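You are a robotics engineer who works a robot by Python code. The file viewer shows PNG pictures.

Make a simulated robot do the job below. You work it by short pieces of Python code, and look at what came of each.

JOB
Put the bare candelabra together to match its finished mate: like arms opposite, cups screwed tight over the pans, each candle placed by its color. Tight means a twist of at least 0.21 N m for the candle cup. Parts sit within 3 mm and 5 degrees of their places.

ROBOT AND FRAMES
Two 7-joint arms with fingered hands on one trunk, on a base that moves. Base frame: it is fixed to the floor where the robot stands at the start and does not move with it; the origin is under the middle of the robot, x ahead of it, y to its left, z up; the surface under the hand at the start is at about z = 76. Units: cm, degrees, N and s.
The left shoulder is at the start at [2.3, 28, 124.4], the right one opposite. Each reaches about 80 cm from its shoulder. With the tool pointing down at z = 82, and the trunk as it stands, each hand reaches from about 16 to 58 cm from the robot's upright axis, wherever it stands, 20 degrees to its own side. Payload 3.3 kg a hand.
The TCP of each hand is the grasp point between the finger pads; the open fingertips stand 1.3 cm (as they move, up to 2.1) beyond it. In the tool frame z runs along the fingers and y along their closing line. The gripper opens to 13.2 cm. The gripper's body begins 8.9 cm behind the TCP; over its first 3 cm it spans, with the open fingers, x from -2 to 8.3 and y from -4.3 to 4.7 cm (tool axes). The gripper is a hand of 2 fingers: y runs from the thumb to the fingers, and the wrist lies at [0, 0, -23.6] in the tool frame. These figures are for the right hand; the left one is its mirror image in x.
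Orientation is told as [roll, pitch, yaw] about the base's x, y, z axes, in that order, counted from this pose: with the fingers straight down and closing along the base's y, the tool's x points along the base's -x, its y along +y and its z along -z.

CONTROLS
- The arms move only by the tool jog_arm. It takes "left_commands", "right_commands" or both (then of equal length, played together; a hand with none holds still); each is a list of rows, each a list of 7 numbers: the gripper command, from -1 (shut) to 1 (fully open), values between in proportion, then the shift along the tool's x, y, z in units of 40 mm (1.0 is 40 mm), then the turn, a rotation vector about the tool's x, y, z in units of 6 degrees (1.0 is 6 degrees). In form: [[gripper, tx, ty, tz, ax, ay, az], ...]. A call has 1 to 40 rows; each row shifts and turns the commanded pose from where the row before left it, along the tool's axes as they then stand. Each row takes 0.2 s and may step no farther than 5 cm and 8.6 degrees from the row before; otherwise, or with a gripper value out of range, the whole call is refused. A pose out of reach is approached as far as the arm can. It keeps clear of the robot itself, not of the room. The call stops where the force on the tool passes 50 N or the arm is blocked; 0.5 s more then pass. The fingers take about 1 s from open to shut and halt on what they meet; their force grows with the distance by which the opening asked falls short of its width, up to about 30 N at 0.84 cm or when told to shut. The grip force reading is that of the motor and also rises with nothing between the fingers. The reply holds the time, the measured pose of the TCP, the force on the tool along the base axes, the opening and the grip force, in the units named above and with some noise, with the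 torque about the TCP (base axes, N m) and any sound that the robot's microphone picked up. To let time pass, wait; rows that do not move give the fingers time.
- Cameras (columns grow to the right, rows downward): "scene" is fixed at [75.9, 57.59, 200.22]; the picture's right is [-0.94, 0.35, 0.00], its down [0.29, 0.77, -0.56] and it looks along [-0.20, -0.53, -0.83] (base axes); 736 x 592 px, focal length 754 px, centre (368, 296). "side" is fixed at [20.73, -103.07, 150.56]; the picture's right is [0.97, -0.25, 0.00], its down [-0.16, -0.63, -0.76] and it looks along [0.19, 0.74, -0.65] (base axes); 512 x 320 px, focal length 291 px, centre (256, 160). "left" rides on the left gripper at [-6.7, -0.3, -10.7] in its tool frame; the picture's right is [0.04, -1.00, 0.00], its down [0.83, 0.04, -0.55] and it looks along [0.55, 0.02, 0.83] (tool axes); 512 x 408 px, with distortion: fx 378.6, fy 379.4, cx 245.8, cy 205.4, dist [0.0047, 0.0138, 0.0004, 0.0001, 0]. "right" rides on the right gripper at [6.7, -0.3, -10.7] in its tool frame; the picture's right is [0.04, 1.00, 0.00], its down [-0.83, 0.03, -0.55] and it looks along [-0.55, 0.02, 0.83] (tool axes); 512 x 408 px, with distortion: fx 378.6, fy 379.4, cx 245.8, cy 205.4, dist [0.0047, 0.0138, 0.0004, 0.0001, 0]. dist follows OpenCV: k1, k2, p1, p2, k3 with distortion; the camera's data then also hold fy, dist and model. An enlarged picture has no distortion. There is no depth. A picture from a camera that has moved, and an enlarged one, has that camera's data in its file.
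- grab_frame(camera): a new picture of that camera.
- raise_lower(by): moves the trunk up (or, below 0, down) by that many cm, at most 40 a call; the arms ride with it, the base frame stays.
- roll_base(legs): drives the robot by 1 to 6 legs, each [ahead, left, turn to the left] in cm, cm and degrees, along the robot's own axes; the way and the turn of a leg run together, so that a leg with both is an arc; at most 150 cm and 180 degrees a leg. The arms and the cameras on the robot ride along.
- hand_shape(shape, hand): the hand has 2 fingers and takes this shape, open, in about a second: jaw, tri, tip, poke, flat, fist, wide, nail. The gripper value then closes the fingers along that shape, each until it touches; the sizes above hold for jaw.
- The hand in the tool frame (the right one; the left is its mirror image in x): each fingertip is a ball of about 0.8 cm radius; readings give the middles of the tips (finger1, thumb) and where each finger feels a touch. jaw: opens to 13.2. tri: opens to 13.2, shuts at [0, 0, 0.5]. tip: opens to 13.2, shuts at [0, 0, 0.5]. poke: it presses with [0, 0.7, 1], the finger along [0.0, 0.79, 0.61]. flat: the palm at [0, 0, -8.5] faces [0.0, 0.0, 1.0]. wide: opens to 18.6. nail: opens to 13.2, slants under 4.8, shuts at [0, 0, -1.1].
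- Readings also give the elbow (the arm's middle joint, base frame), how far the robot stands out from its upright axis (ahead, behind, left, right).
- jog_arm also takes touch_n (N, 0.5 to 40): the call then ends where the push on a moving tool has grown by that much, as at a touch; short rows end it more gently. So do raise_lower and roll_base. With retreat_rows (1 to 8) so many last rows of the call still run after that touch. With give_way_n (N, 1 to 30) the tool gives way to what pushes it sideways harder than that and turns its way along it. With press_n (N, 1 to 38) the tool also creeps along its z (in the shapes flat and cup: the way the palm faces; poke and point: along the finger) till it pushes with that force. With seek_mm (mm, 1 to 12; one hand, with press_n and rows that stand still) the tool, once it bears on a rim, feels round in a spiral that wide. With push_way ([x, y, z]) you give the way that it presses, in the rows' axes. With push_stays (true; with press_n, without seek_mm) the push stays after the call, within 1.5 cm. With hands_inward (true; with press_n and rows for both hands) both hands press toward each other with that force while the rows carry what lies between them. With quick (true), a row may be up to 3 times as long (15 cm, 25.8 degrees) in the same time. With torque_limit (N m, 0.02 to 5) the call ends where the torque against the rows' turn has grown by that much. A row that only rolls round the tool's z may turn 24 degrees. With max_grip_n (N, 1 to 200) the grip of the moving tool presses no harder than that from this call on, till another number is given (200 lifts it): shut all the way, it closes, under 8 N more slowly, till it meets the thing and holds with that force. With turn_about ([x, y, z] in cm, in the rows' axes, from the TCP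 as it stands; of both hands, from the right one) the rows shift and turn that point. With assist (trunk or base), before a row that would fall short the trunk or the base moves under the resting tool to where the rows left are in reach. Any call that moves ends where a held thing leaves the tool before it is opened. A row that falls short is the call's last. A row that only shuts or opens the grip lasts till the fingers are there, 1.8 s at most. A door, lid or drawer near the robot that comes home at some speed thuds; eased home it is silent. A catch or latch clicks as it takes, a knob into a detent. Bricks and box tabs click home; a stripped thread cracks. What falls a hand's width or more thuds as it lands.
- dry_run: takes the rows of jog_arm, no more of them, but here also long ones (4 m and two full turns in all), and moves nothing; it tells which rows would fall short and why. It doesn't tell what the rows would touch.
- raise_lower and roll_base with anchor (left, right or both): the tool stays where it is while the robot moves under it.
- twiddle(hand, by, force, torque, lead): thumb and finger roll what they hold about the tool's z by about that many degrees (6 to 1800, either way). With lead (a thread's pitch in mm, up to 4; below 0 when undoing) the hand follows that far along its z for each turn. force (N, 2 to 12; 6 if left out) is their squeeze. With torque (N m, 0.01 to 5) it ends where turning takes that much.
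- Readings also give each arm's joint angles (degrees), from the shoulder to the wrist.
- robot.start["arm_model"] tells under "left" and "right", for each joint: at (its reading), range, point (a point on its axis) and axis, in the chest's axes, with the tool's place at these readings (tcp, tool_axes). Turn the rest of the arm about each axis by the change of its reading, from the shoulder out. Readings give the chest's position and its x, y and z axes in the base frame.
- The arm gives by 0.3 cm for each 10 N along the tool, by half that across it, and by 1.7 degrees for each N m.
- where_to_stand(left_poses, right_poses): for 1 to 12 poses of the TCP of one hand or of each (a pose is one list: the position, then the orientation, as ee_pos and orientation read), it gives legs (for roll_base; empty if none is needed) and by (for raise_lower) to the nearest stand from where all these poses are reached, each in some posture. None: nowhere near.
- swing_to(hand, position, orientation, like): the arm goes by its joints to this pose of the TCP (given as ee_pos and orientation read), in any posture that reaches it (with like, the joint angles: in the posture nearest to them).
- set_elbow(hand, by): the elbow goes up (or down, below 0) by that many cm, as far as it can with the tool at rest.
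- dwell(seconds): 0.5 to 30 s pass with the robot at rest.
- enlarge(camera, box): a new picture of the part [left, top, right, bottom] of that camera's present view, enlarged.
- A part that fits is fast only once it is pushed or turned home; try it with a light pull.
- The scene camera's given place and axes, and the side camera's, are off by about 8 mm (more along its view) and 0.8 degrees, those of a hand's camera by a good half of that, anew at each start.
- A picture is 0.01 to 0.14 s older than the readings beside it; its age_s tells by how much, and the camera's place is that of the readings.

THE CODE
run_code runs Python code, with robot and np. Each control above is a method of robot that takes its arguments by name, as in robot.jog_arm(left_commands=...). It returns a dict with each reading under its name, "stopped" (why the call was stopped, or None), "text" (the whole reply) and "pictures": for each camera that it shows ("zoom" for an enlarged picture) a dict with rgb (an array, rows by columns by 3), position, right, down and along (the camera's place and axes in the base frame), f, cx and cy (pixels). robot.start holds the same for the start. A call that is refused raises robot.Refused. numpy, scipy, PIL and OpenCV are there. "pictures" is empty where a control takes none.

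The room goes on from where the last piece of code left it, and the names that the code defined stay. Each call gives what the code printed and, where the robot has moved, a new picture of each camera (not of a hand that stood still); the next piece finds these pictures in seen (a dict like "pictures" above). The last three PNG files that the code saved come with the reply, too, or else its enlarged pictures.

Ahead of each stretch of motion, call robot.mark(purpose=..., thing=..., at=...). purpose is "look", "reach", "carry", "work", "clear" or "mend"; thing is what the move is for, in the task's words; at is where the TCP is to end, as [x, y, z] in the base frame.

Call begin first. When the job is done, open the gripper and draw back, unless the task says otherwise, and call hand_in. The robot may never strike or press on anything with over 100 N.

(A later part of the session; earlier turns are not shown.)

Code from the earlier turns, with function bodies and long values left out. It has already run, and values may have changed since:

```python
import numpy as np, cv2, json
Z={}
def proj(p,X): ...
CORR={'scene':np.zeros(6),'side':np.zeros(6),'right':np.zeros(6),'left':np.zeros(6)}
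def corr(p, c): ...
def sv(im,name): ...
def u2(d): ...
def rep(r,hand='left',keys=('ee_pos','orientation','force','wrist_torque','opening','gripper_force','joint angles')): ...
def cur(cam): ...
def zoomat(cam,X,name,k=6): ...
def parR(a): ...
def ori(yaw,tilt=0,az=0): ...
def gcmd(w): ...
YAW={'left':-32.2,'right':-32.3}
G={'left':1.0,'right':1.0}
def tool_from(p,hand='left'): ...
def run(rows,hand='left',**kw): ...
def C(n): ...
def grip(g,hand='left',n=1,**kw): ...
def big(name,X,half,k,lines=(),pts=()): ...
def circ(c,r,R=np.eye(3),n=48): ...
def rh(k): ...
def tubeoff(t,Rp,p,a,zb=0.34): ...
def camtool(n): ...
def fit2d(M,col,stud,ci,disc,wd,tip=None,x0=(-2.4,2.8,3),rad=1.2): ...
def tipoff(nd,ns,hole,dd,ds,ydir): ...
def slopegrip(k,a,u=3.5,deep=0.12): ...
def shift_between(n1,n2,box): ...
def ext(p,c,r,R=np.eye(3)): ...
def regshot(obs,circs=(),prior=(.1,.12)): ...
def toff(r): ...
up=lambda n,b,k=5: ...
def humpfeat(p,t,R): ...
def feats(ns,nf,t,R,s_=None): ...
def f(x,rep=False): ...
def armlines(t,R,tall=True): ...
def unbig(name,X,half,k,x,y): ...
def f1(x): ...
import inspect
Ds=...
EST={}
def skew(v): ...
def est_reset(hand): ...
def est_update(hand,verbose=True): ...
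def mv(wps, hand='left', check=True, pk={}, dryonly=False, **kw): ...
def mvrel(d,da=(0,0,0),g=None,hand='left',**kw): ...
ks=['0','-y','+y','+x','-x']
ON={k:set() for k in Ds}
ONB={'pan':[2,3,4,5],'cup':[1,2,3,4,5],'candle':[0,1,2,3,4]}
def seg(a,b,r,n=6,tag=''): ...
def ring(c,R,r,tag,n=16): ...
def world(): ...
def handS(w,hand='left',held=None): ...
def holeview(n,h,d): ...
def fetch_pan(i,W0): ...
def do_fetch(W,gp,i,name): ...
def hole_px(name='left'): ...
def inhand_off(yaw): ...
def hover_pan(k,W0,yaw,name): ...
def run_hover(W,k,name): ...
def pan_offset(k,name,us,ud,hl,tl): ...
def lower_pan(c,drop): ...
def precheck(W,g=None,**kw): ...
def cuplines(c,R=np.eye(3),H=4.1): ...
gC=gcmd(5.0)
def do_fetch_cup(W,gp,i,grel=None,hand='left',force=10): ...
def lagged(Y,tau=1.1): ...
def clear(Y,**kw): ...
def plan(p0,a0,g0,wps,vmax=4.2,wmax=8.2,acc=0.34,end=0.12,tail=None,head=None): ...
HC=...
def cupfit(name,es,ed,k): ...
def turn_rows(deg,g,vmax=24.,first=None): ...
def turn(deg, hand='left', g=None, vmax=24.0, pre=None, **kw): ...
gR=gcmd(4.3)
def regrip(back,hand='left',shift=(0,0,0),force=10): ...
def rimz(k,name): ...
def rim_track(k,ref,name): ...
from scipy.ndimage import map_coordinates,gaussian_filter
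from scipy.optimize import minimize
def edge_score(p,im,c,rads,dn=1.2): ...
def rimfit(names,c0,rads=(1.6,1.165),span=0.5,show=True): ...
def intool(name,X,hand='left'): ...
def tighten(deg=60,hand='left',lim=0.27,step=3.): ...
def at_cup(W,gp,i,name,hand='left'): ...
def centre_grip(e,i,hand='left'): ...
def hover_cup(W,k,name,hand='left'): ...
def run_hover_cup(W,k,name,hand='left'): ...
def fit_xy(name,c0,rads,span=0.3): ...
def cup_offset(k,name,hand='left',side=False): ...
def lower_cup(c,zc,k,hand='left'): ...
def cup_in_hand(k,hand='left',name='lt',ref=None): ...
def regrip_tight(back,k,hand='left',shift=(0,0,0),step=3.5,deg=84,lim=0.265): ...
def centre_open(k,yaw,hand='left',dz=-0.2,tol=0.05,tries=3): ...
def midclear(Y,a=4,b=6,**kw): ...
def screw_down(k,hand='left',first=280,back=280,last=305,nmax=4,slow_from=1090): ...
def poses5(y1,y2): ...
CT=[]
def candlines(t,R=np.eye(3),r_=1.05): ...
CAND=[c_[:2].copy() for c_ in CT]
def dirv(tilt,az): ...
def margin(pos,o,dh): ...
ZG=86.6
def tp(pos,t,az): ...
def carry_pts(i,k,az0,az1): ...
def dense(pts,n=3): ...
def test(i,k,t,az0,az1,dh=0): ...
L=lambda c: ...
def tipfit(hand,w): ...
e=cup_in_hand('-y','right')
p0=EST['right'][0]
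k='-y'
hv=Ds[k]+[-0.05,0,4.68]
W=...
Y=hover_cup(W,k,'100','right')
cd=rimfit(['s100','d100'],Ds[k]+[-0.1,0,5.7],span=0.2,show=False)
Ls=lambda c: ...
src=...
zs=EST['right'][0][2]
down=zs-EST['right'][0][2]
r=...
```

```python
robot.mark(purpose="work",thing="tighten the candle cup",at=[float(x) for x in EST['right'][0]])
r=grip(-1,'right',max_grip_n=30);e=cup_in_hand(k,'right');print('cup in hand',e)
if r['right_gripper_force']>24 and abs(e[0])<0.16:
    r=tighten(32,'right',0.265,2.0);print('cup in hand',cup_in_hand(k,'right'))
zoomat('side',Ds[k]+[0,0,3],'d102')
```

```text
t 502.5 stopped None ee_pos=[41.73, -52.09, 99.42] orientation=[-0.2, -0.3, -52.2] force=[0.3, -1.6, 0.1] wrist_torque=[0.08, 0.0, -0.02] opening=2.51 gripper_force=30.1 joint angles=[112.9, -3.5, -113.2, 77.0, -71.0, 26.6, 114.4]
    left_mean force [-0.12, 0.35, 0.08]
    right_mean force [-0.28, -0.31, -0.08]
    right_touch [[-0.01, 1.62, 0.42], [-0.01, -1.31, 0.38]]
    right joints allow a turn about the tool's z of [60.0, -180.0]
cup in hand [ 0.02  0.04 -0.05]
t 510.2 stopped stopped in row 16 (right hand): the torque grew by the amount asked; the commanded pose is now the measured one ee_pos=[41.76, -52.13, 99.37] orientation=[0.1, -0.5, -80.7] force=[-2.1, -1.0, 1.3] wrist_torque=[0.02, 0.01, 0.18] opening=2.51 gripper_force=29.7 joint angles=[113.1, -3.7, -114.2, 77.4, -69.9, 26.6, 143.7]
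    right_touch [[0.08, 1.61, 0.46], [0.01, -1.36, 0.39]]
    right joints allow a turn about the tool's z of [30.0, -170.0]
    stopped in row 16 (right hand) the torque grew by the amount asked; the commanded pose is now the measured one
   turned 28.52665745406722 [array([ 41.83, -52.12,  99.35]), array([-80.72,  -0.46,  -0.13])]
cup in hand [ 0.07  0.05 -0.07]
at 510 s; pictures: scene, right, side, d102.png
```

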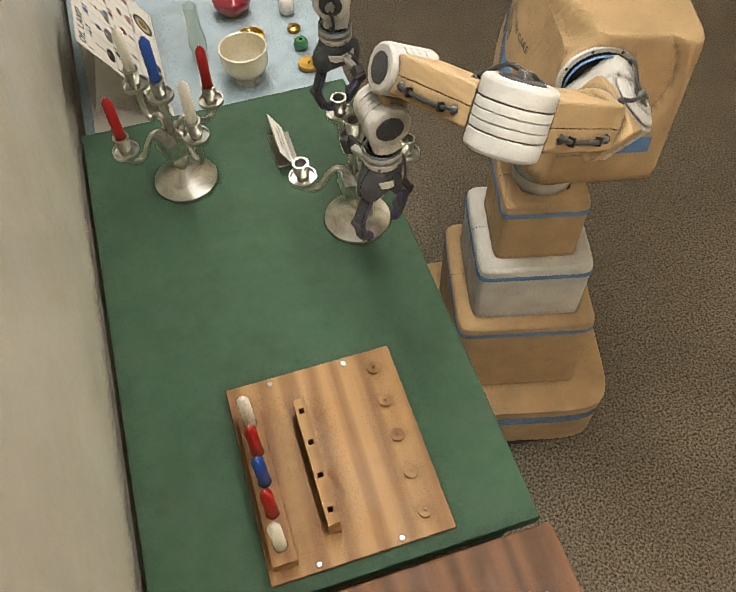

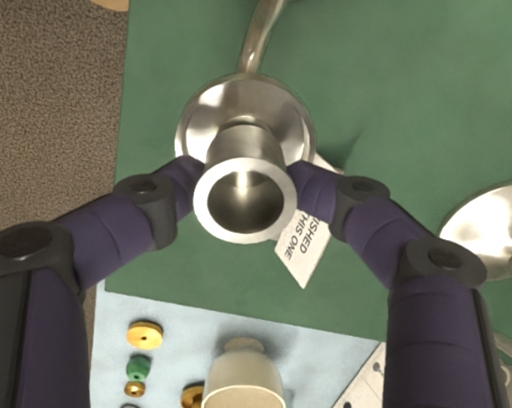

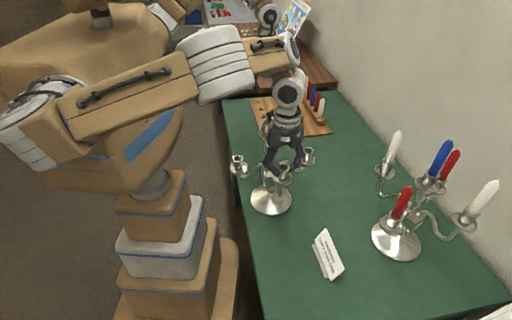

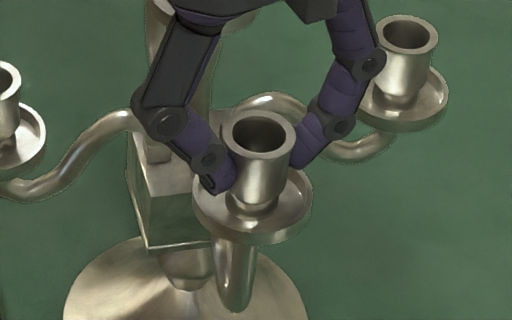

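```python
r=run([[-1,0,0,0,0,0,1.5/6]]*5,'right',torque_limit=0.16);YAW['right']=-87;est_reset('right');print(EST['right'][:2]);print('cup in hand',cup_in_hand(k,'right'))
r=robot.dwell(seconds=0.5);print(r['right_wrist_torque'],r['right_mean force'])
```

```text
t 512.2 stopped None ee_pos=[41.77, -52.09, 99.35] orientation=[0.1, -0.5, -88.1] force=[-3.9, -0.7, 0.3] wrist_torque=[-0.01, 0.01, 0.34] opening=2.52 gripper_force=29.9 joint angles=[112.3, -3.4, -112.6, 77.2, -71.7, 25.5, 150.3]
    right_touch [[-0.01, 1.65, 0.42], [0.03, -1.31, 0.45]]
    right joints allow a turn about the tool's z of [20.0, -180.0]
[array([ 41.75, -52.09,  99.33]), array([-88.14,  -0.44,  -0.06])]
cup in hand [ 0.09  0.03 -0.07]
[0.03, 0.02, 0.31] [-3.06, -0.81, 0.91]
at 513 s; pictures: scene, right, side, 1720_zoom.png
```

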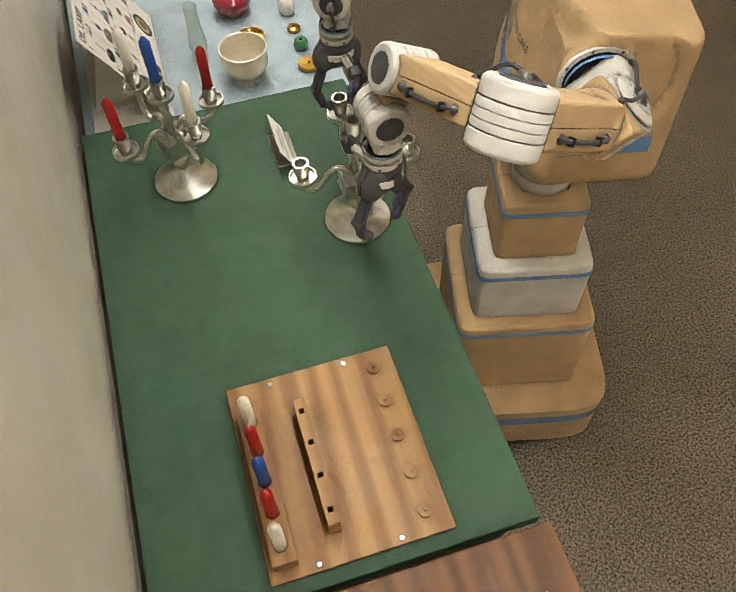

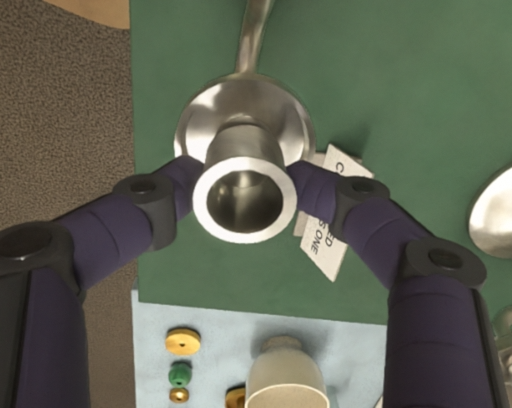

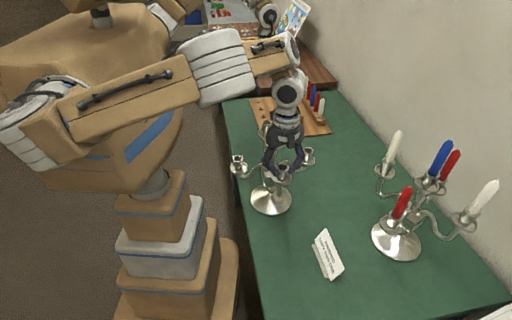

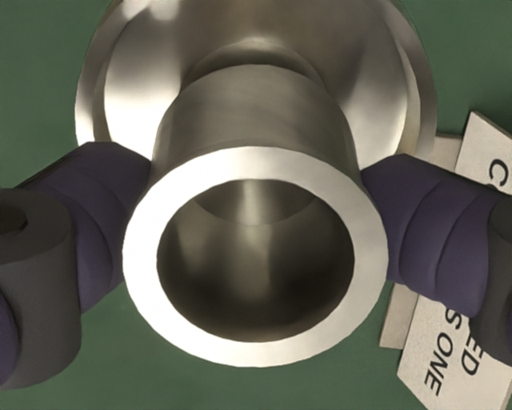

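```python
ON['-y'].add('cup')
def wp(Gp,t,az,g=None): return (np.asarray(Gp,float)-0.45*dirv(t,az),ori(az,t,az),g)
def heldC(t):
    up=parR(ori(0,t,0)).T@[0,0,1];return [(np.array([0,0,.45])+up*z,1.05,'held') for z in np.linspace(-8.2,2.2,14)]
gK=gcmd(3.8)
def approach(i,t,az):
    Gp=np.r_[CAND[i],ZG];d=dirv(t,az)
    return [wp(Gp-8.5*d+[0,0,0.5],t,az,gK),wp(Gp-4*d,t,az,gK),wp(Gp,t,az,gK)]
TL=[34,35,38,43,48];AZ0=30
pr,ar,_=EST['right']
WR=[(pr+[0,0,2.0],ori(-87),gC),(pr+[-1.0,-1.2,4.6],ori(-82),gC),([31,-66,105],ori(-62),gC),([17,-81,101],ori(-45),gC)]
g_=G['right'];G['right']=gR;YR=mv(WR,'right',dryonly=True,pk=dict(vmax=3.6,head=(2,1.2)));G['right']=g_
if YR is not None: clear(YR,hand='right');midclear(YR,4,0,hand='right')
WL=[([58,-14,102],ori(-30,14,-5),gK)]+approach(0,TL[0],AZ0)
PKK=dict(vmax=3.6,tail=(5,0.9))
YL=mv(WL,'left',dryonly=True,pk=PKK)
if YL is not None: clear(YL)
```

```text
17 rows ok
   clearance [('cup-y', (0.34, 'tip', 0.0)), ('pan-y', (1.24, 'tip', 0.0)), ('stud-y', (5.29, 'tip', 3.4)), ('disc-y', (21.68, 'mid', 11.3))]
   clearance [('cup-y', (0.34, 'tip', 0.0)), ('pan-y', (1.24, 'tip', 0.0)), ('stud-y', (4.96, 'tip', 4.1)), ('disc-y', (21.07, 'mid', 12.0))]
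   clearance [('cup-y', (1.49, 'tip', 0.0)), ('pan-y', (4.66, 'tip', 0.0)), ('stud-y', (5.04, 'tip', 0.2)), ('disc-y', (21.04, 'mid', 8.0))]
23 rows ok
   clearance [('bcandle0', (0.8, 'tip', 22.8)), ('bcandle1', (1.56, 'distal', 23.0)), ('bcandle2', (6.46, 'mid', 23.0)), ('rack', (7.45, 'distal', 20.6))]
   clearance [('bcandle0', (0.8, 'tip', 24.8)), ('bcandle1', (1.59, 'distal', 26.0)), ('bcandle2', (6.48, 'mid', 26.0)), ('rack', (7.44, 'distal', 21.6))]
at 513 s; pictures: scene, side
```

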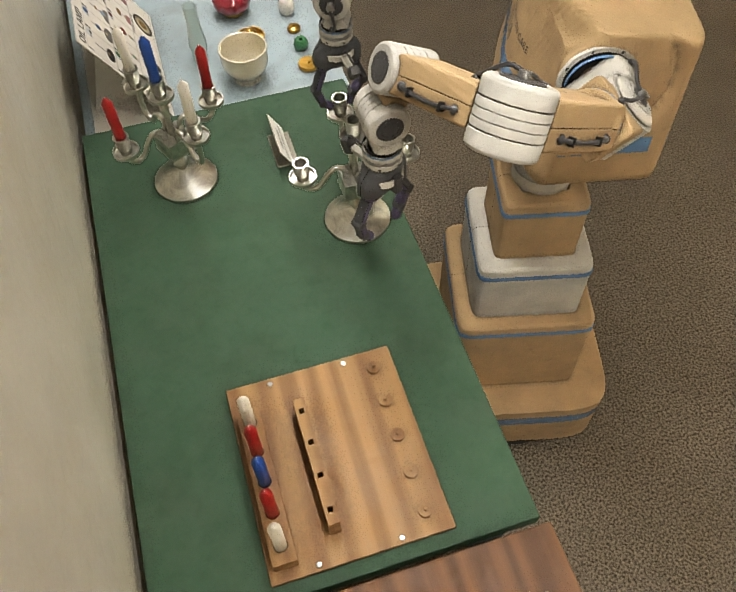

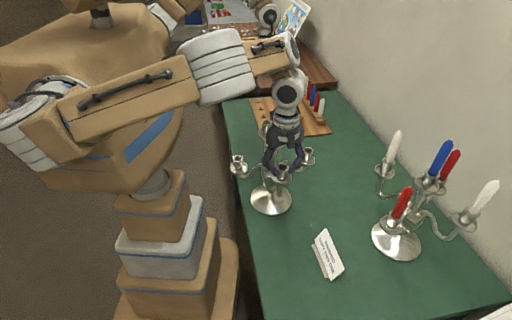

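```python
robot.mark(purpose="clear",thing="the tightened cup",at=[17.,-81.,101.])
r=grip(gR,'right');YAW['right']=-88;est_reset('right')
WL=[([58,-14,102],ori(-30,14,-5),gK)]+approach(0,TL[0],AZ0)[:2]
rowsR,YR=plan(*EST['right'][:2],G['right'],WR,vmax=3.6,head=(2,1.2))
rowsL,YL=plan(*EST['left'][:2],G['left'],WL,vmax=3.6,tail=(2,1.2))
n=max(len(rowsR),len(rowsL));pad=lambda R_:R_+[[R_[-1][0],0,0,0,0,0,0]]*(n-len(R_))
t=robot.dry_run(left_commands=pad(rowsL),right_commands=pad(rowsR))['text'];print(t[:200])
if 'every row' in t:
    robot.mark(purpose="reach",thing="first white candle",at=[float(x) for x in wp(np.r_[CAND[0],ZG],TL[0],AZ0)[0]])
    r=robot.jog_arm(left_commands=pad(rowsL),right_commands=pad(rowsR));rep(r);rep(r,'right');G['left']=gK;G['right']=gC
    for h,Y_ in (('left',YL),('right',YR)):
        p0,a0,Pc=EST[h];F=np.eye(6);F[:3,3:]=-skew(Y_[-1,:3]-p0);EST[h]=[Y_[-1,:3].copy(),Y_[-1,3:6].copy(),F@Pc@F.T+np.diag([.05**2]*3+[1e-6]*3)];est_update(h)
    print('target',YL[-1,:3])
    Z['l103']=cur('left');zoomat('scene',CT[0]-[0,0,2],'s103');zoomat('side',CT[0]-[0,0,2],'d103')
    sv(big('l103',CT[0],130,2,candlines(CT[0])+candlines(CT[1])),'o')
```

```text
t 514.1 stopped None ee_pos=[41.96, -52.11, 99.32] orientation=[0.1, -0.5, -88.7] force=[0.1, 0.6, 0.6] wrist_torque=[0.02, 0.01, 0.0] opening=4.32 gripper_force=0.2 joint angles=[112.2, -3.3, -112.4, 77.2, -71.8, 25.3, 150.8]
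    left_mean force [0.15, 0.18, -0.02]
    right_mean force [-0.75, -0.44, 0.47]
    right joints allow a turn about the tool's z of [20.0, -180.0]
every row is in reach
left fingertips at the last pose, as now bent (base frame): [[73.9, -0.8, 89.9], [77.0, -6.1, 89.9]]
right fingertips at the last pose, as now bent (base frame): [[19.1, -78.8, 1
t 519.0 stopped None ee_pos=[75.12, -3.46, 90.37] orientation=[-0.2, -33.8, 29.9] force=[-0.6, 0.3, 0.1] wrist_torque=[0.01, 0.02, 0.0] opening=3.83 gripper_force=0.1 joint angles=[93.9, 32.0, -124.4, 54.8, -54.7, -12.4, -104.4]
    left joints allow a turn about the tool's z of [80.0, -360.0]
    right joints allow a turn about the tool's z of [90.0, -250.0]
t 519.0 stopped None ee_pos=[16.99, -81.08, 101.04] orientation=[0.3, 0.0, -45.2] force=[-0.2, 0.5, 0.0] wrist_torque=[-0.01, 0.02, 0.01] opening=5.0 gripper_force=0.1 joint angles=[144.4, 71.0, -134.4, 130.9, -85.0, 16.2, 81.1]
    left joints allow a turn about the tool's z of [80.0, -360.0]
    right joints allow a turn about the tool's z of [90.0, -250.0]
   measured [75.07 -3.41 90.37] [ 29.88  16.72 -29.44] est [75.1  -3.42 90.34] [ 30.02  16.97 -29.46]
   measured [ 16.99 -81.   101.05] [-45.19   0.27  -0.3 ] est [ 16.99 -80.99 101.02] [-45.05   0.02  -0.05]
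target [75.15 -3.44 90.29]
at 519 s; pictures: scene, right, left, side, s103.png, d103.png, o.png
```

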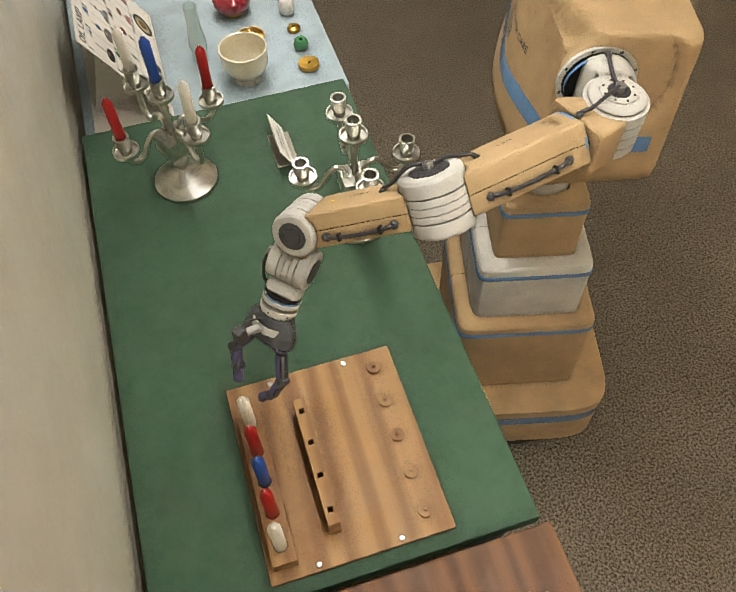

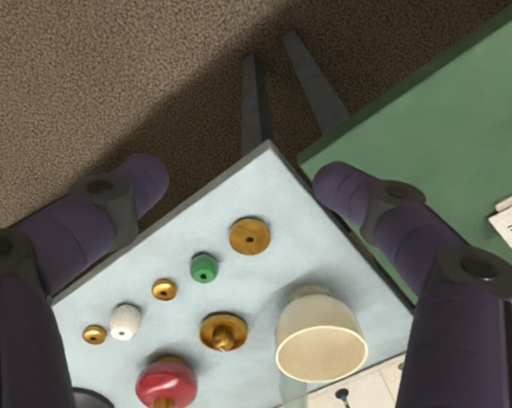

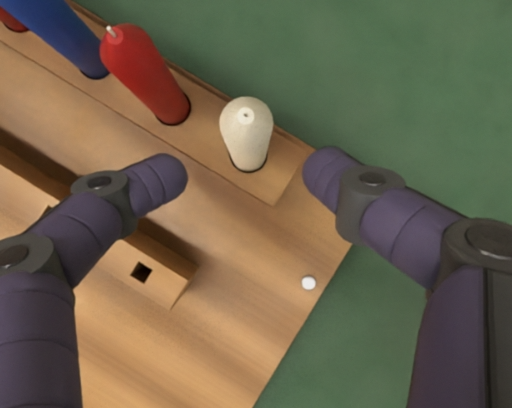

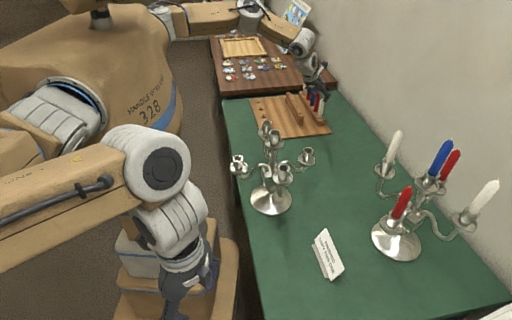

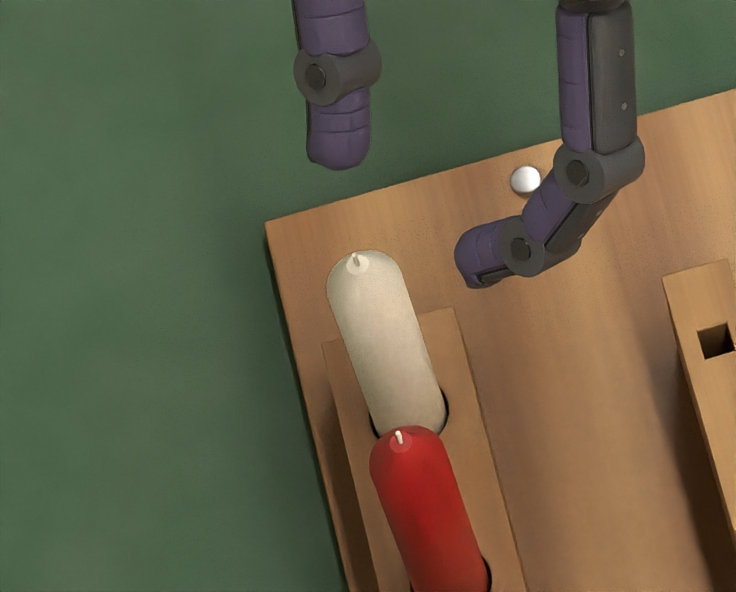

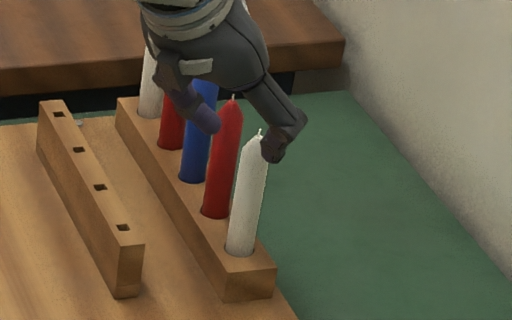

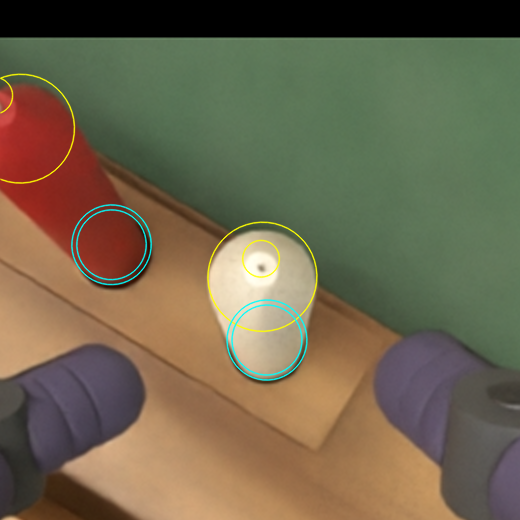

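```python
GT=np.array([0.05,0.0,0.47])
def top_px(name,X):
    # centre of the candle's shoulder outline and flat top, seen from the hand
    return fit_xy(name,np.asarray(X)-[0,0,1.3],(1.05,),span=0.4)
def candle_off(i,name):
    pf=corr(cur('left'),CORR['left']);u,v=proj(pf,CT[i]-[0,0,1]);u=int(np.clip(u,80,430));v=int(np.clip(v,64,340))
    z_=robot.enlarge(camera='left',box=[u-80,v-64,u+80,v+64])['pictures']['zoom'];Z['l'+name]=z_
    a=fit_xy('l'+name,CT[i],(0.31,),span=0.4);pt,Rt=tool_from(z_,'left');g=pt+Rt@GT
    sv(big('l'+name,a,150,1,[(circ(a,.31),(0,255,0)),(circ(a-[0,0,1.3],1.05),(0,255,0))]),'o')
    return np.r_[(a-g)[:2],ZG-g[2]]
print(candle_off(0,'104')-4*dirv(TL[0],AZ0))
DC=-0.15*u2(AZ0)
w=wp(np.r_[CAND[0],ZG]+DC,TL[0],AZ0,gcmd(3.2))
r=mv([w],pk=dict(vmax=1.0))
e=candle_off(0,'105');print('off',e)
```

```text
[-0.02 -0.15 -0.03]
t 520.8 stopped None ee_pos=[77.09, -2.42, 87.07] orientation=[0.3, -34.0, 29.7] force=[-1.3, 0.9, -0.2] wrist_torque=[0.01, -0.01, -0.01] opening=3.11 gripper_force=0.1 joint angles=[86.0, 25.8, -126.4, 37.1, -48.6, -5.3, -109.8]
    left joints allow a turn about the tool's z of [70.0, -360.0]
   measured [77.06 -2.43 86.94] [ 29.77  17.12 -29.39] est [77.   -2.41 86.96] [ 29.9   17.02 -29.45]
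   rows 8 miss [ 0.1  -0.03 -0.03] [-0.23  0.12  0.06]
off [0.05 0.01 0.2 ]
at 521 s; pictures: scene, left, side, o.png
```

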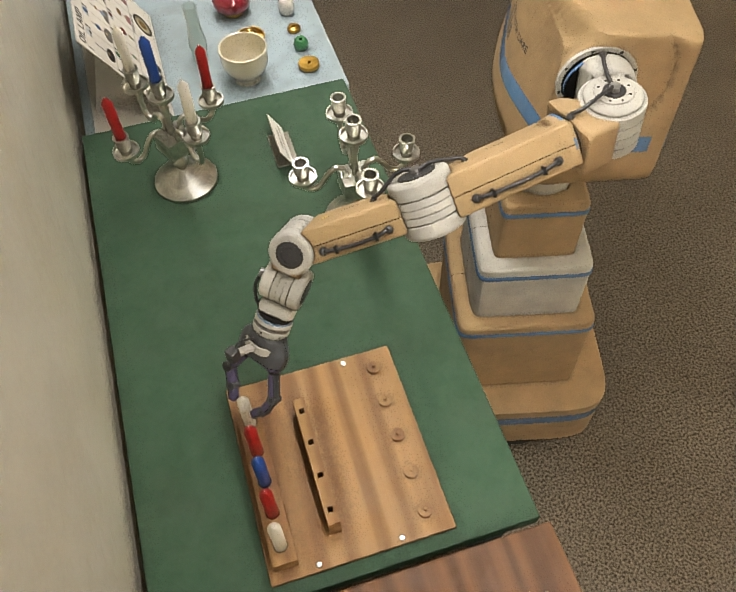

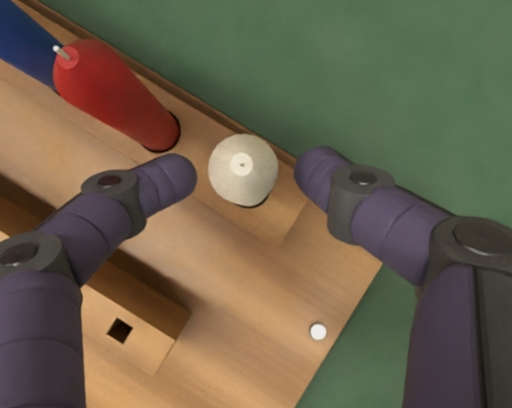

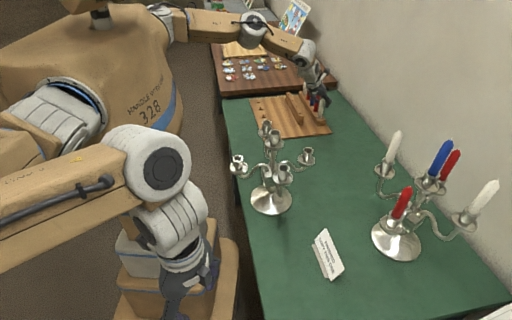

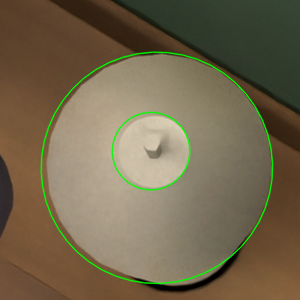

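```python
r=grip(-1,max_grip_n=8);toff(r);print('off',candle_off(0,'106'))
zoomat('scene',[42.8,-44,99],'s106',k=5.6);zoomat('side',[42.8,-41.5,100],'d106',k=5.0)
RIM={}
for q in ks:
    RIM[q]=rimfit(['s106','d106'],Ds[q]+[0,0,4.47],span=0.15,show=False);print(q,RIM[q],RIM[q]-Ds[q])
Ls=lambda c:[(circ(c,1.6),(255,0,0)),(circ(c,1.165),(255,0,0))]
sv(np.vstack([np.hstack([big('s106',RIM[q]-[0,0,.7],72,2,Ls(RIM[q])) for q in ks]),np.hstack([big('d106',RIM[q]-[0,0,.7],48,3,Ls(RIM[q])) for q in ks])]),'o')
```

```text
t 522.2 stopped None ee_pos=[77.11, -2.45, 87.02] orientation=[0.2, -34.0, 29.8] force=[1.1, 0.9, 0.7] wrist_torque=[-0.02, 0.03, 0.0] opening=1.79 gripper_force=8.0 joint angles=[85.9, 25.7, -126.4, 36.9, -48.5, -5.3, -109.7]
    left_mean force [-0.16, -0.05, 0.13]
    left_touch [[0.02, 1.12, 0.54], [0.04, -1.05, 0.41]]
    right_mean force [-0.15, 0.16, 0.11]
    left joints allow a turn about the tool's z of [70.0, -360.0]
  touch offset x,z [0.01 0.  ]
off [-0.04  0.06  0.25]
0 [ 42.79 -41.36 104.1 ] [-0.02  0.01  4.51]
-y [ 42.04 -52.05 100.46] [ 0.03 -0.11  4.49]
+y [ 43.6  -30.67 100.47] [-0.02  0.11  4.52]
+x [ 53.41 -42.12  96.3 ] [0.05 0.04 4.51]
-x [ 32.19 -40.58  96.25] [-0.1   0.03  4.47]
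at 522 s; pictures: scene, left, side, s106.png, d106.png, o.png
```

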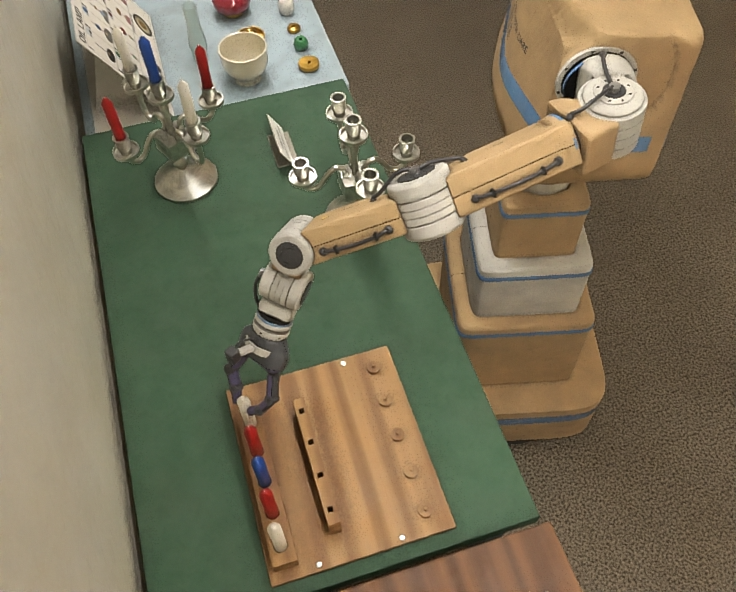

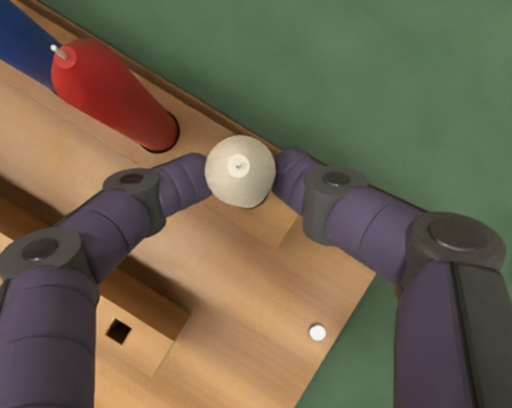

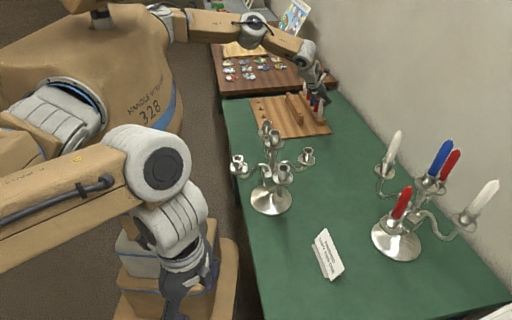

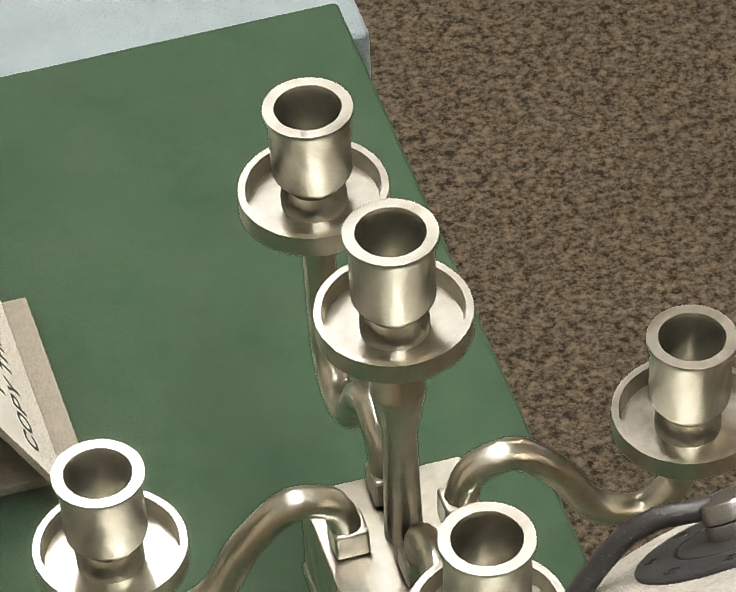

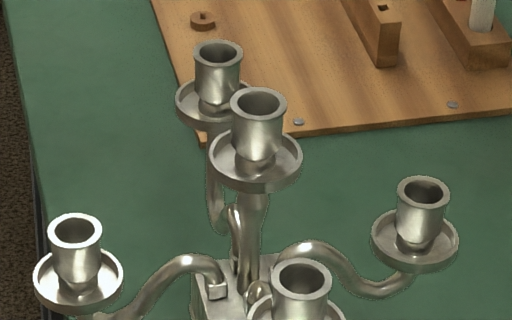

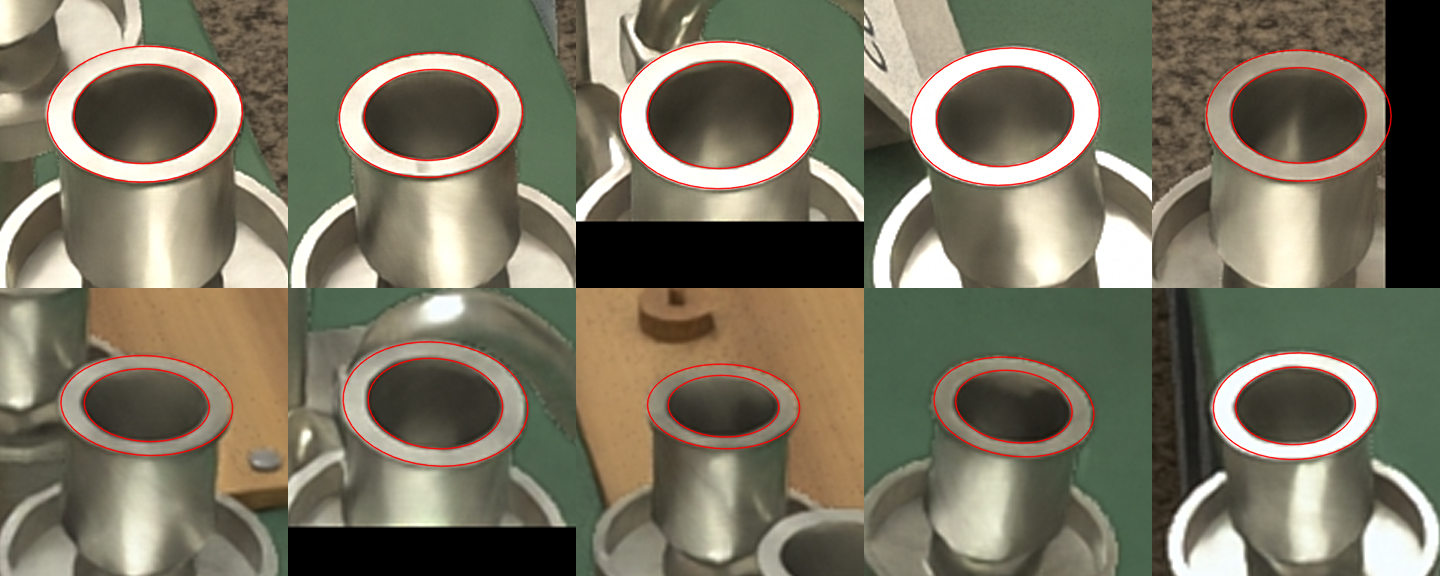

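```python
def Gnow(t):
    p0,a0,_=EST['left'];return p0+0.45*parR(a0)[:,2],a0[0]
def path_from(pts,t,g=None,n=3):
    q=dense(np.array(pts,float),n);return [wp(x[:3],t,x[3],g) for x in q[1:]]
LB=9.5   # grip point to the candle's foot, until measured
def carry_path(k,t,az1,via,gap=0.6):
    g0,az0=Gnow(t);zh=RIM[k][2]+LB+gap;c=RIM[k]
    pts=[(*g0,az0),(g0[0],g0[1],g0[2]+3.6,az0),(g0[0]-1.0,g0[1]-1.2,g0[2]+6.2,az0-3)]+via+[(c[0],c[1],zh+1.3,az1),(c[0],c[1],zh,az1)]
    return path_from(pts,t)
PKD=dict(vmax=3.2,wmax=7,head=(3.6,1.0),tail=(2.0,0.8))
t=TL[0];k='-y'
if 0 in ONB['candle']: ONB['candle'].remove(0)
W=carry_path(k,t,-70,[(67,-16,100,0),(57,-35,108.5,-45),(50,-48,112.3,-64)])
Y=mv(W,dryonly=True,pk=PKD)
if Y is not None:
    clear(Y,held=heldC(t),w=2.0,n=6)
    up=parR(ori(0,t,0)).T@[0,0,1];print('max lean',max(np.degrees(np.arccos(np.clip((parR(y[3:6])@up)[2],-1,1))) for y in Y))
    print(np.round(Y[:8,:3]-Y[0,:3],2))
```

```text
31 rows ok
   clearance [('cup-y', (0.84, 'held', 31.0)), ('bcandle1', (2.0, 'mid', 1.2)), ('stud-y', (4.22, 'held', 31.0)), ('pan-y', (4.88, 'held', 31.0)), ('cup+x', (5.01, 'held', 20.5)), ('rack', (6.27, 'held', 0.0))]
   clearance [('cup-y', (0.87, 'held', 34.0)), ('bcandle1', (2.0, 'mid', 2.2)), ('stud-y', (4.25, 'held', 34.0)), ('pan-y', (4.91, 'held', 34.0)), ('cup+x', (4.99, 'held', 21.5)), ('rack', (6.16, 'held', 6.6))]
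max lean 0.0919454761247418
[[ 0.    0.    0.  ]
 [-0.    0.    0.81]
 [-0.    0.    1.79]
 [-0.    0.    2.76]
 [-0.01 -0.01  3.75]
 [-0.35 -0.4   5.01]
 [-1.21 -1.44  6.48]
 [-2.56 -3.1   8.02]]
at 522 s; pictures: scene, side
```

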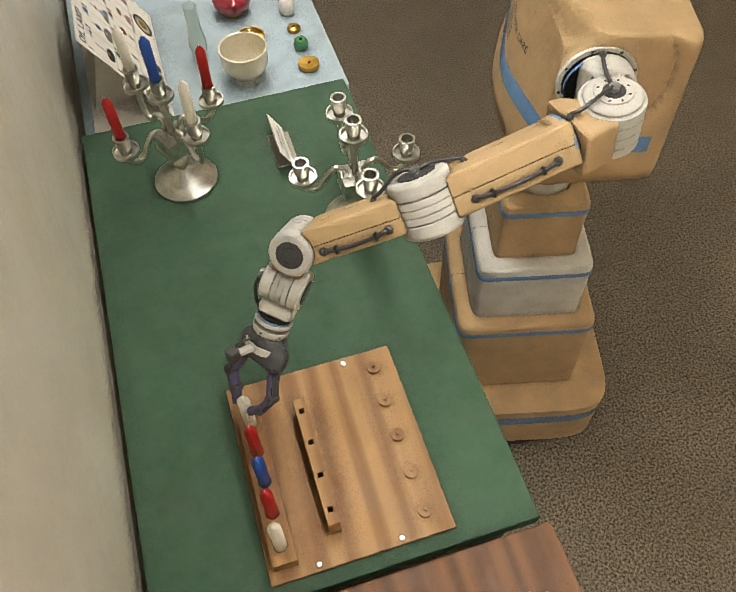

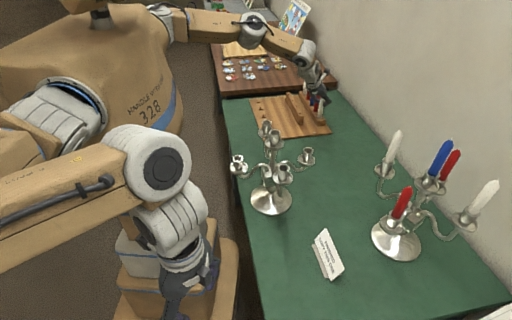

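```python
def carry_path(k,t,az1,via,gap=0.6):
    g0,az0=Gnow(t);zh=RIM[k][2]+LB+gap;c=RIM[k]
    pts=[(*g0,az0),(g0[0],g0[1],g0[2]+4.0,az0),(g0[0]-1.0,g0[1]-1.2,g0[2]+6.6,az0-3)]+via+[(c[0],c[1],zh+1.3,az1),(c[0],c[1],zh,az1)]
    return path_from(pts,t)
def run_carry(W,k,name,what):
    robot.mark(purpose="carry",thing=what,at=[float(x) for x in W[-1][0]-[0,0,3]])
    r=mv(W,pk=PKD)
    if r is None: return
    toff(r);Z['l'+name]=cur('left')
    zoomat('scene',RIM[k]+[0,0,6],'s'+name,k=5);zoomat('side',RIM[k]+[0,0,6],'d'+name,k=4.5)
    return r
W=carry_path(k,t,-70,[(67,-16,100,0),(57,-35,108.5,-45),(50,-48,112.3,-64)],gap=0.7)
r=run_carry(W,k,'107','white candle into the -y cup')
```

```text
t 529.4 stopped None ee_pos=[42.12, -52.04, 111.06] orientation=[0.0, -33.9, -69.9] force=[-0.2, 0.7, -0.5] wrist_torque=[0.01, 0.03, 0.01] opening=1.75 gripper_force=7.7 joint angles=[118.5, 3.9, -96.1, 98.3, -57.5, 1.6, -130.7]
    left_touch [[0.05, 1.13, 0.52], [0.02, -0.97, 0.4]]
    left joints allow a turn about the tool's z of [70.0, -310.0]
   measured [ 42.08 -51.99 111.05] [-69.92 -31.93 -11.62] est [ 42.07 -51.92 111.03] [-69.87 -31.9  -11.67]
   rows 31 miss [ 0.12 -0.18  0.01] [0.08 0.02 0.01]
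  touch offset x,z [0.04 0.  ]
at 529 s; pictures: scene, left, side, s107.png, d107.png
```

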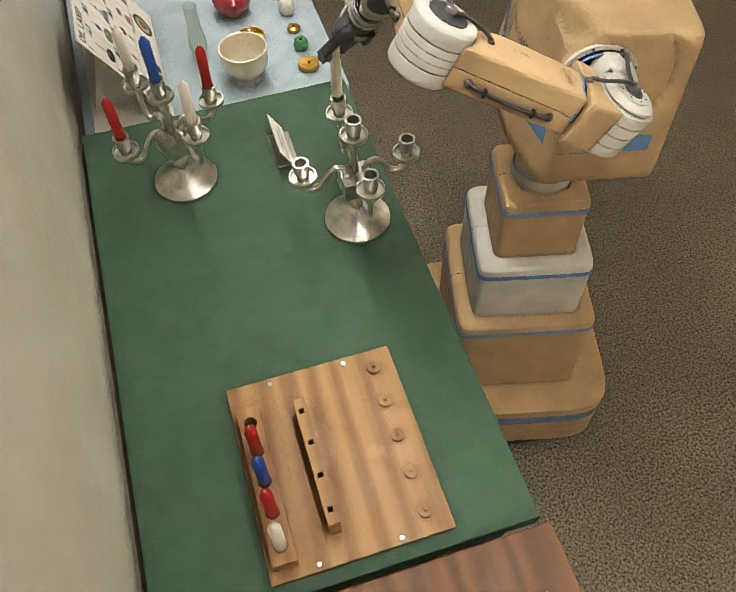

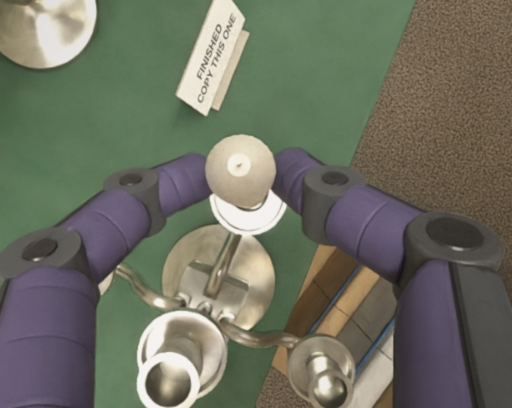

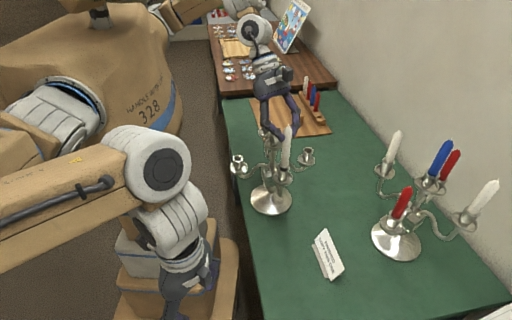

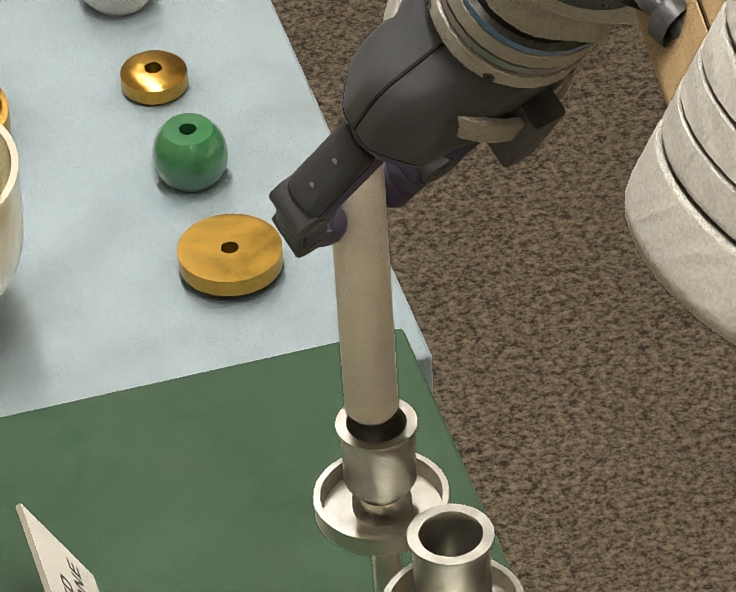

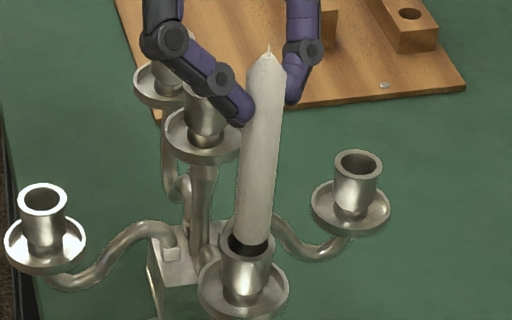

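```python
def cand_outline(p,x,L=6.0,r_=1.04):
    c=np.array(x[:3]);ax=np.array([x[3],x[4],1.]);ax/=np.linalg.norm(ax)
    v=p['position']-c;e1=v-ax*(v@ax);e1/=np.linalg.norm(e1);e2=np.cross(ax,e1)
    arc=np.array([c+r_*(np.cos(a)*e1+np.sin(a)*e2) for a in np.radians(np.linspace(-72,72,36))])
    s1=np.array([c+r_*e2+ax*s for s in np.linspace(0.4,L,24)]);s2=np.array([c-r_*e2+ax*s for s in np.linspace(0.4,L,24)])
    return [proj(p,q) for q in (arc,s1,s2)]
def footfit(name,k,z0,cams='sd',L=6.0):
    names=[c_+name for c_ in cams];ps=[C(n) for n in names];raw=[np.asarray(Z[n]['rgb']).astype(float) for n in names]
    x=np.r_[RIM[k][:2],z0,0,0]
    for it,sg in enumerate((1.6,1.0,0.7)):
        ims=[gaussian_filter(r_,(sg,sg,0)) for r_ in raw]
        def f(x):
            sc=0
            for p,im in zip(ps,ims):
                for q,w_ in zip(cand_outline(p,x,L),(1.5,1,1)):
                    t_=np.gradient(q,axis=0);nn=np.c_[t_[:,1],-t_[:,0]];nn/=np.linalg.norm(nn,axis=1)[:,None];a=q+sg*nn;b=q-sg*nn
                    d=np.sqrt(sum((map_coordinates(im[...,j],[a[:,1],a[:,0]],order=1,mode='nearest')-map_coordinates(im[...,j],[b[:,1],b[:,0]],order=1,mode='nearest'))**2 for j in range(3)))
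                    sc+=w_*np.sqrt(d+4).mean()
            return -sc+0.15*((x[3]/0.02)**2+(x[4]/0.02)**2)
        if it==0:
            g=np.linspace(-.4,.4,9);x=min((x+[a,b,c_,0,0] for a in g for b in g for c_ in np.linspace(-.3,.7,9)),key=f)
        x=minimize(f,x,method='Nelder-Mead',options=dict(xatol=5e-4,fatol=1e-4,maxfev=700,initial_simplex=x+np.r_[np.zeros((1,5)),np.diag([.06,.06,.06,.01,.01])])).x
    out=[]
    for n,p in zip(names,ps):
        kk=3 if n[0]=='s' else 5;half=240//kk;im=big(n,x[:3]+[0,0,1],half,kk,[(circ(RIM[k],1.165),(255,0,255)),(circ(RIM[k],1.6),(255,0,255))])
        u,v=proj(p,x[:3]+[0,0,1]);o_=np.array([int(u-half),int(v-half)])
        for q in cand_outline(p,x,L): cv2.polylines(im,[np.round((q-o_)*kk*16).astype(np.int32)],False,(0,255,0),1,cv2.LINE_AA,4)
        out.append(im)
    sv(np.hstack(out),'o')
    print('foot',x[:3],'lean deg',np.degrees(x[3:]),'cup-foot',RIM[k]-x[:3],'grip-foot',Gnow(0)[0]-x[:3]);return x
x=footfit('107',k,RIM[k][2]+0.8)
```

```text
foot [ 42.17 -52.12 101.25] lean deg [0.33 1.31] cup-foot [-0.13  0.08 -0.79] grip-foot [-0.01 -0.03  9.41]
at 529 s; pictures: o.png
```

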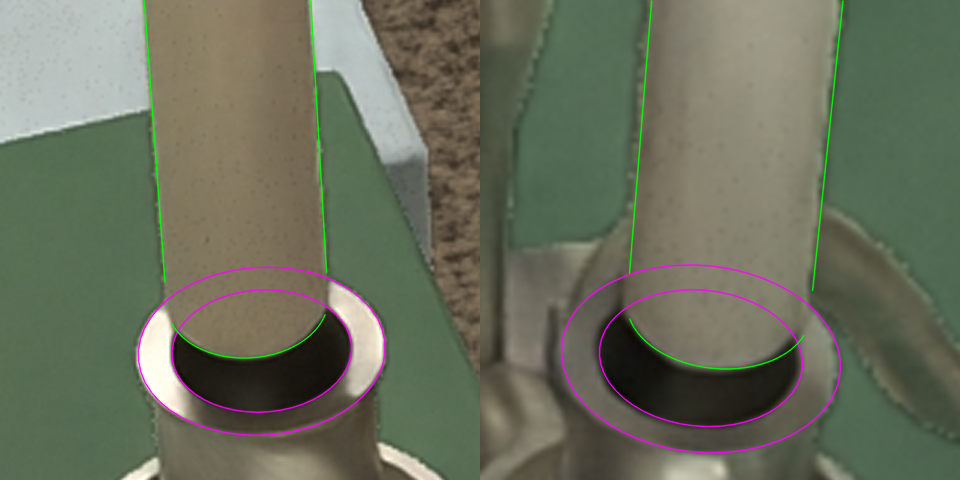

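```python
LB=9.42
def lower_candle(c,gap,depth=2.75):
    p0,a0,_=EST['left']
    r=mv([(p0+[c[0],c[1],-min(0.35,gap*0.5)],a0,None),(p0+[c[0],c[1],-gap-depth],a0,None)],pk=dict(vmax=0.35),touch_n=2.6);toff(r)
    d=p0[2]-EST['left'][0][2]-gap;print('   into the cup by',d);return d
d=lower_candle([-0.10,0.07],0.79)
zoomat('scene',RIM[k]+[0,0,4],'s108',k=5);zoomat('side',RIM[k]+[0,0,4],'d108',k=4.5)
```

```text
t 532.4 stopped None ee_pos=[41.93, -51.95, 107.69] orientation=[-0.1, -34.1, -69.9] force=[-0.4, 0.5, 2.0] wrist_torque=[-0.02, 0.01, 0.04] opening=1.75 gripper_force=8.0 joint angles=[114.6, 3.7, -98.5, 100.3, -55.5, -3.4, -130.7]
    left_touch [[-0.03, 1.07, 0.48], [-0.04, -0.87, 0.43]]
    left joints allow a turn about the tool's z of [60.0, -310.0]
   measured [ 41.83 -51.9  107.7 ] [-69.92 -32.06 -11.66] est [ 41.92 -51.85 107.58] [-69.89 -31.97 -11.64]
   rows 14 miss [-0.14 -0.06  0.21] [-0.05 -0.16  0.01]
  touch offset x,z [-0.04 -0.01]
   into the cup by 2.6598036263810263
at 532 s; pictures: scene, left, side, s108.png, d108.png
```

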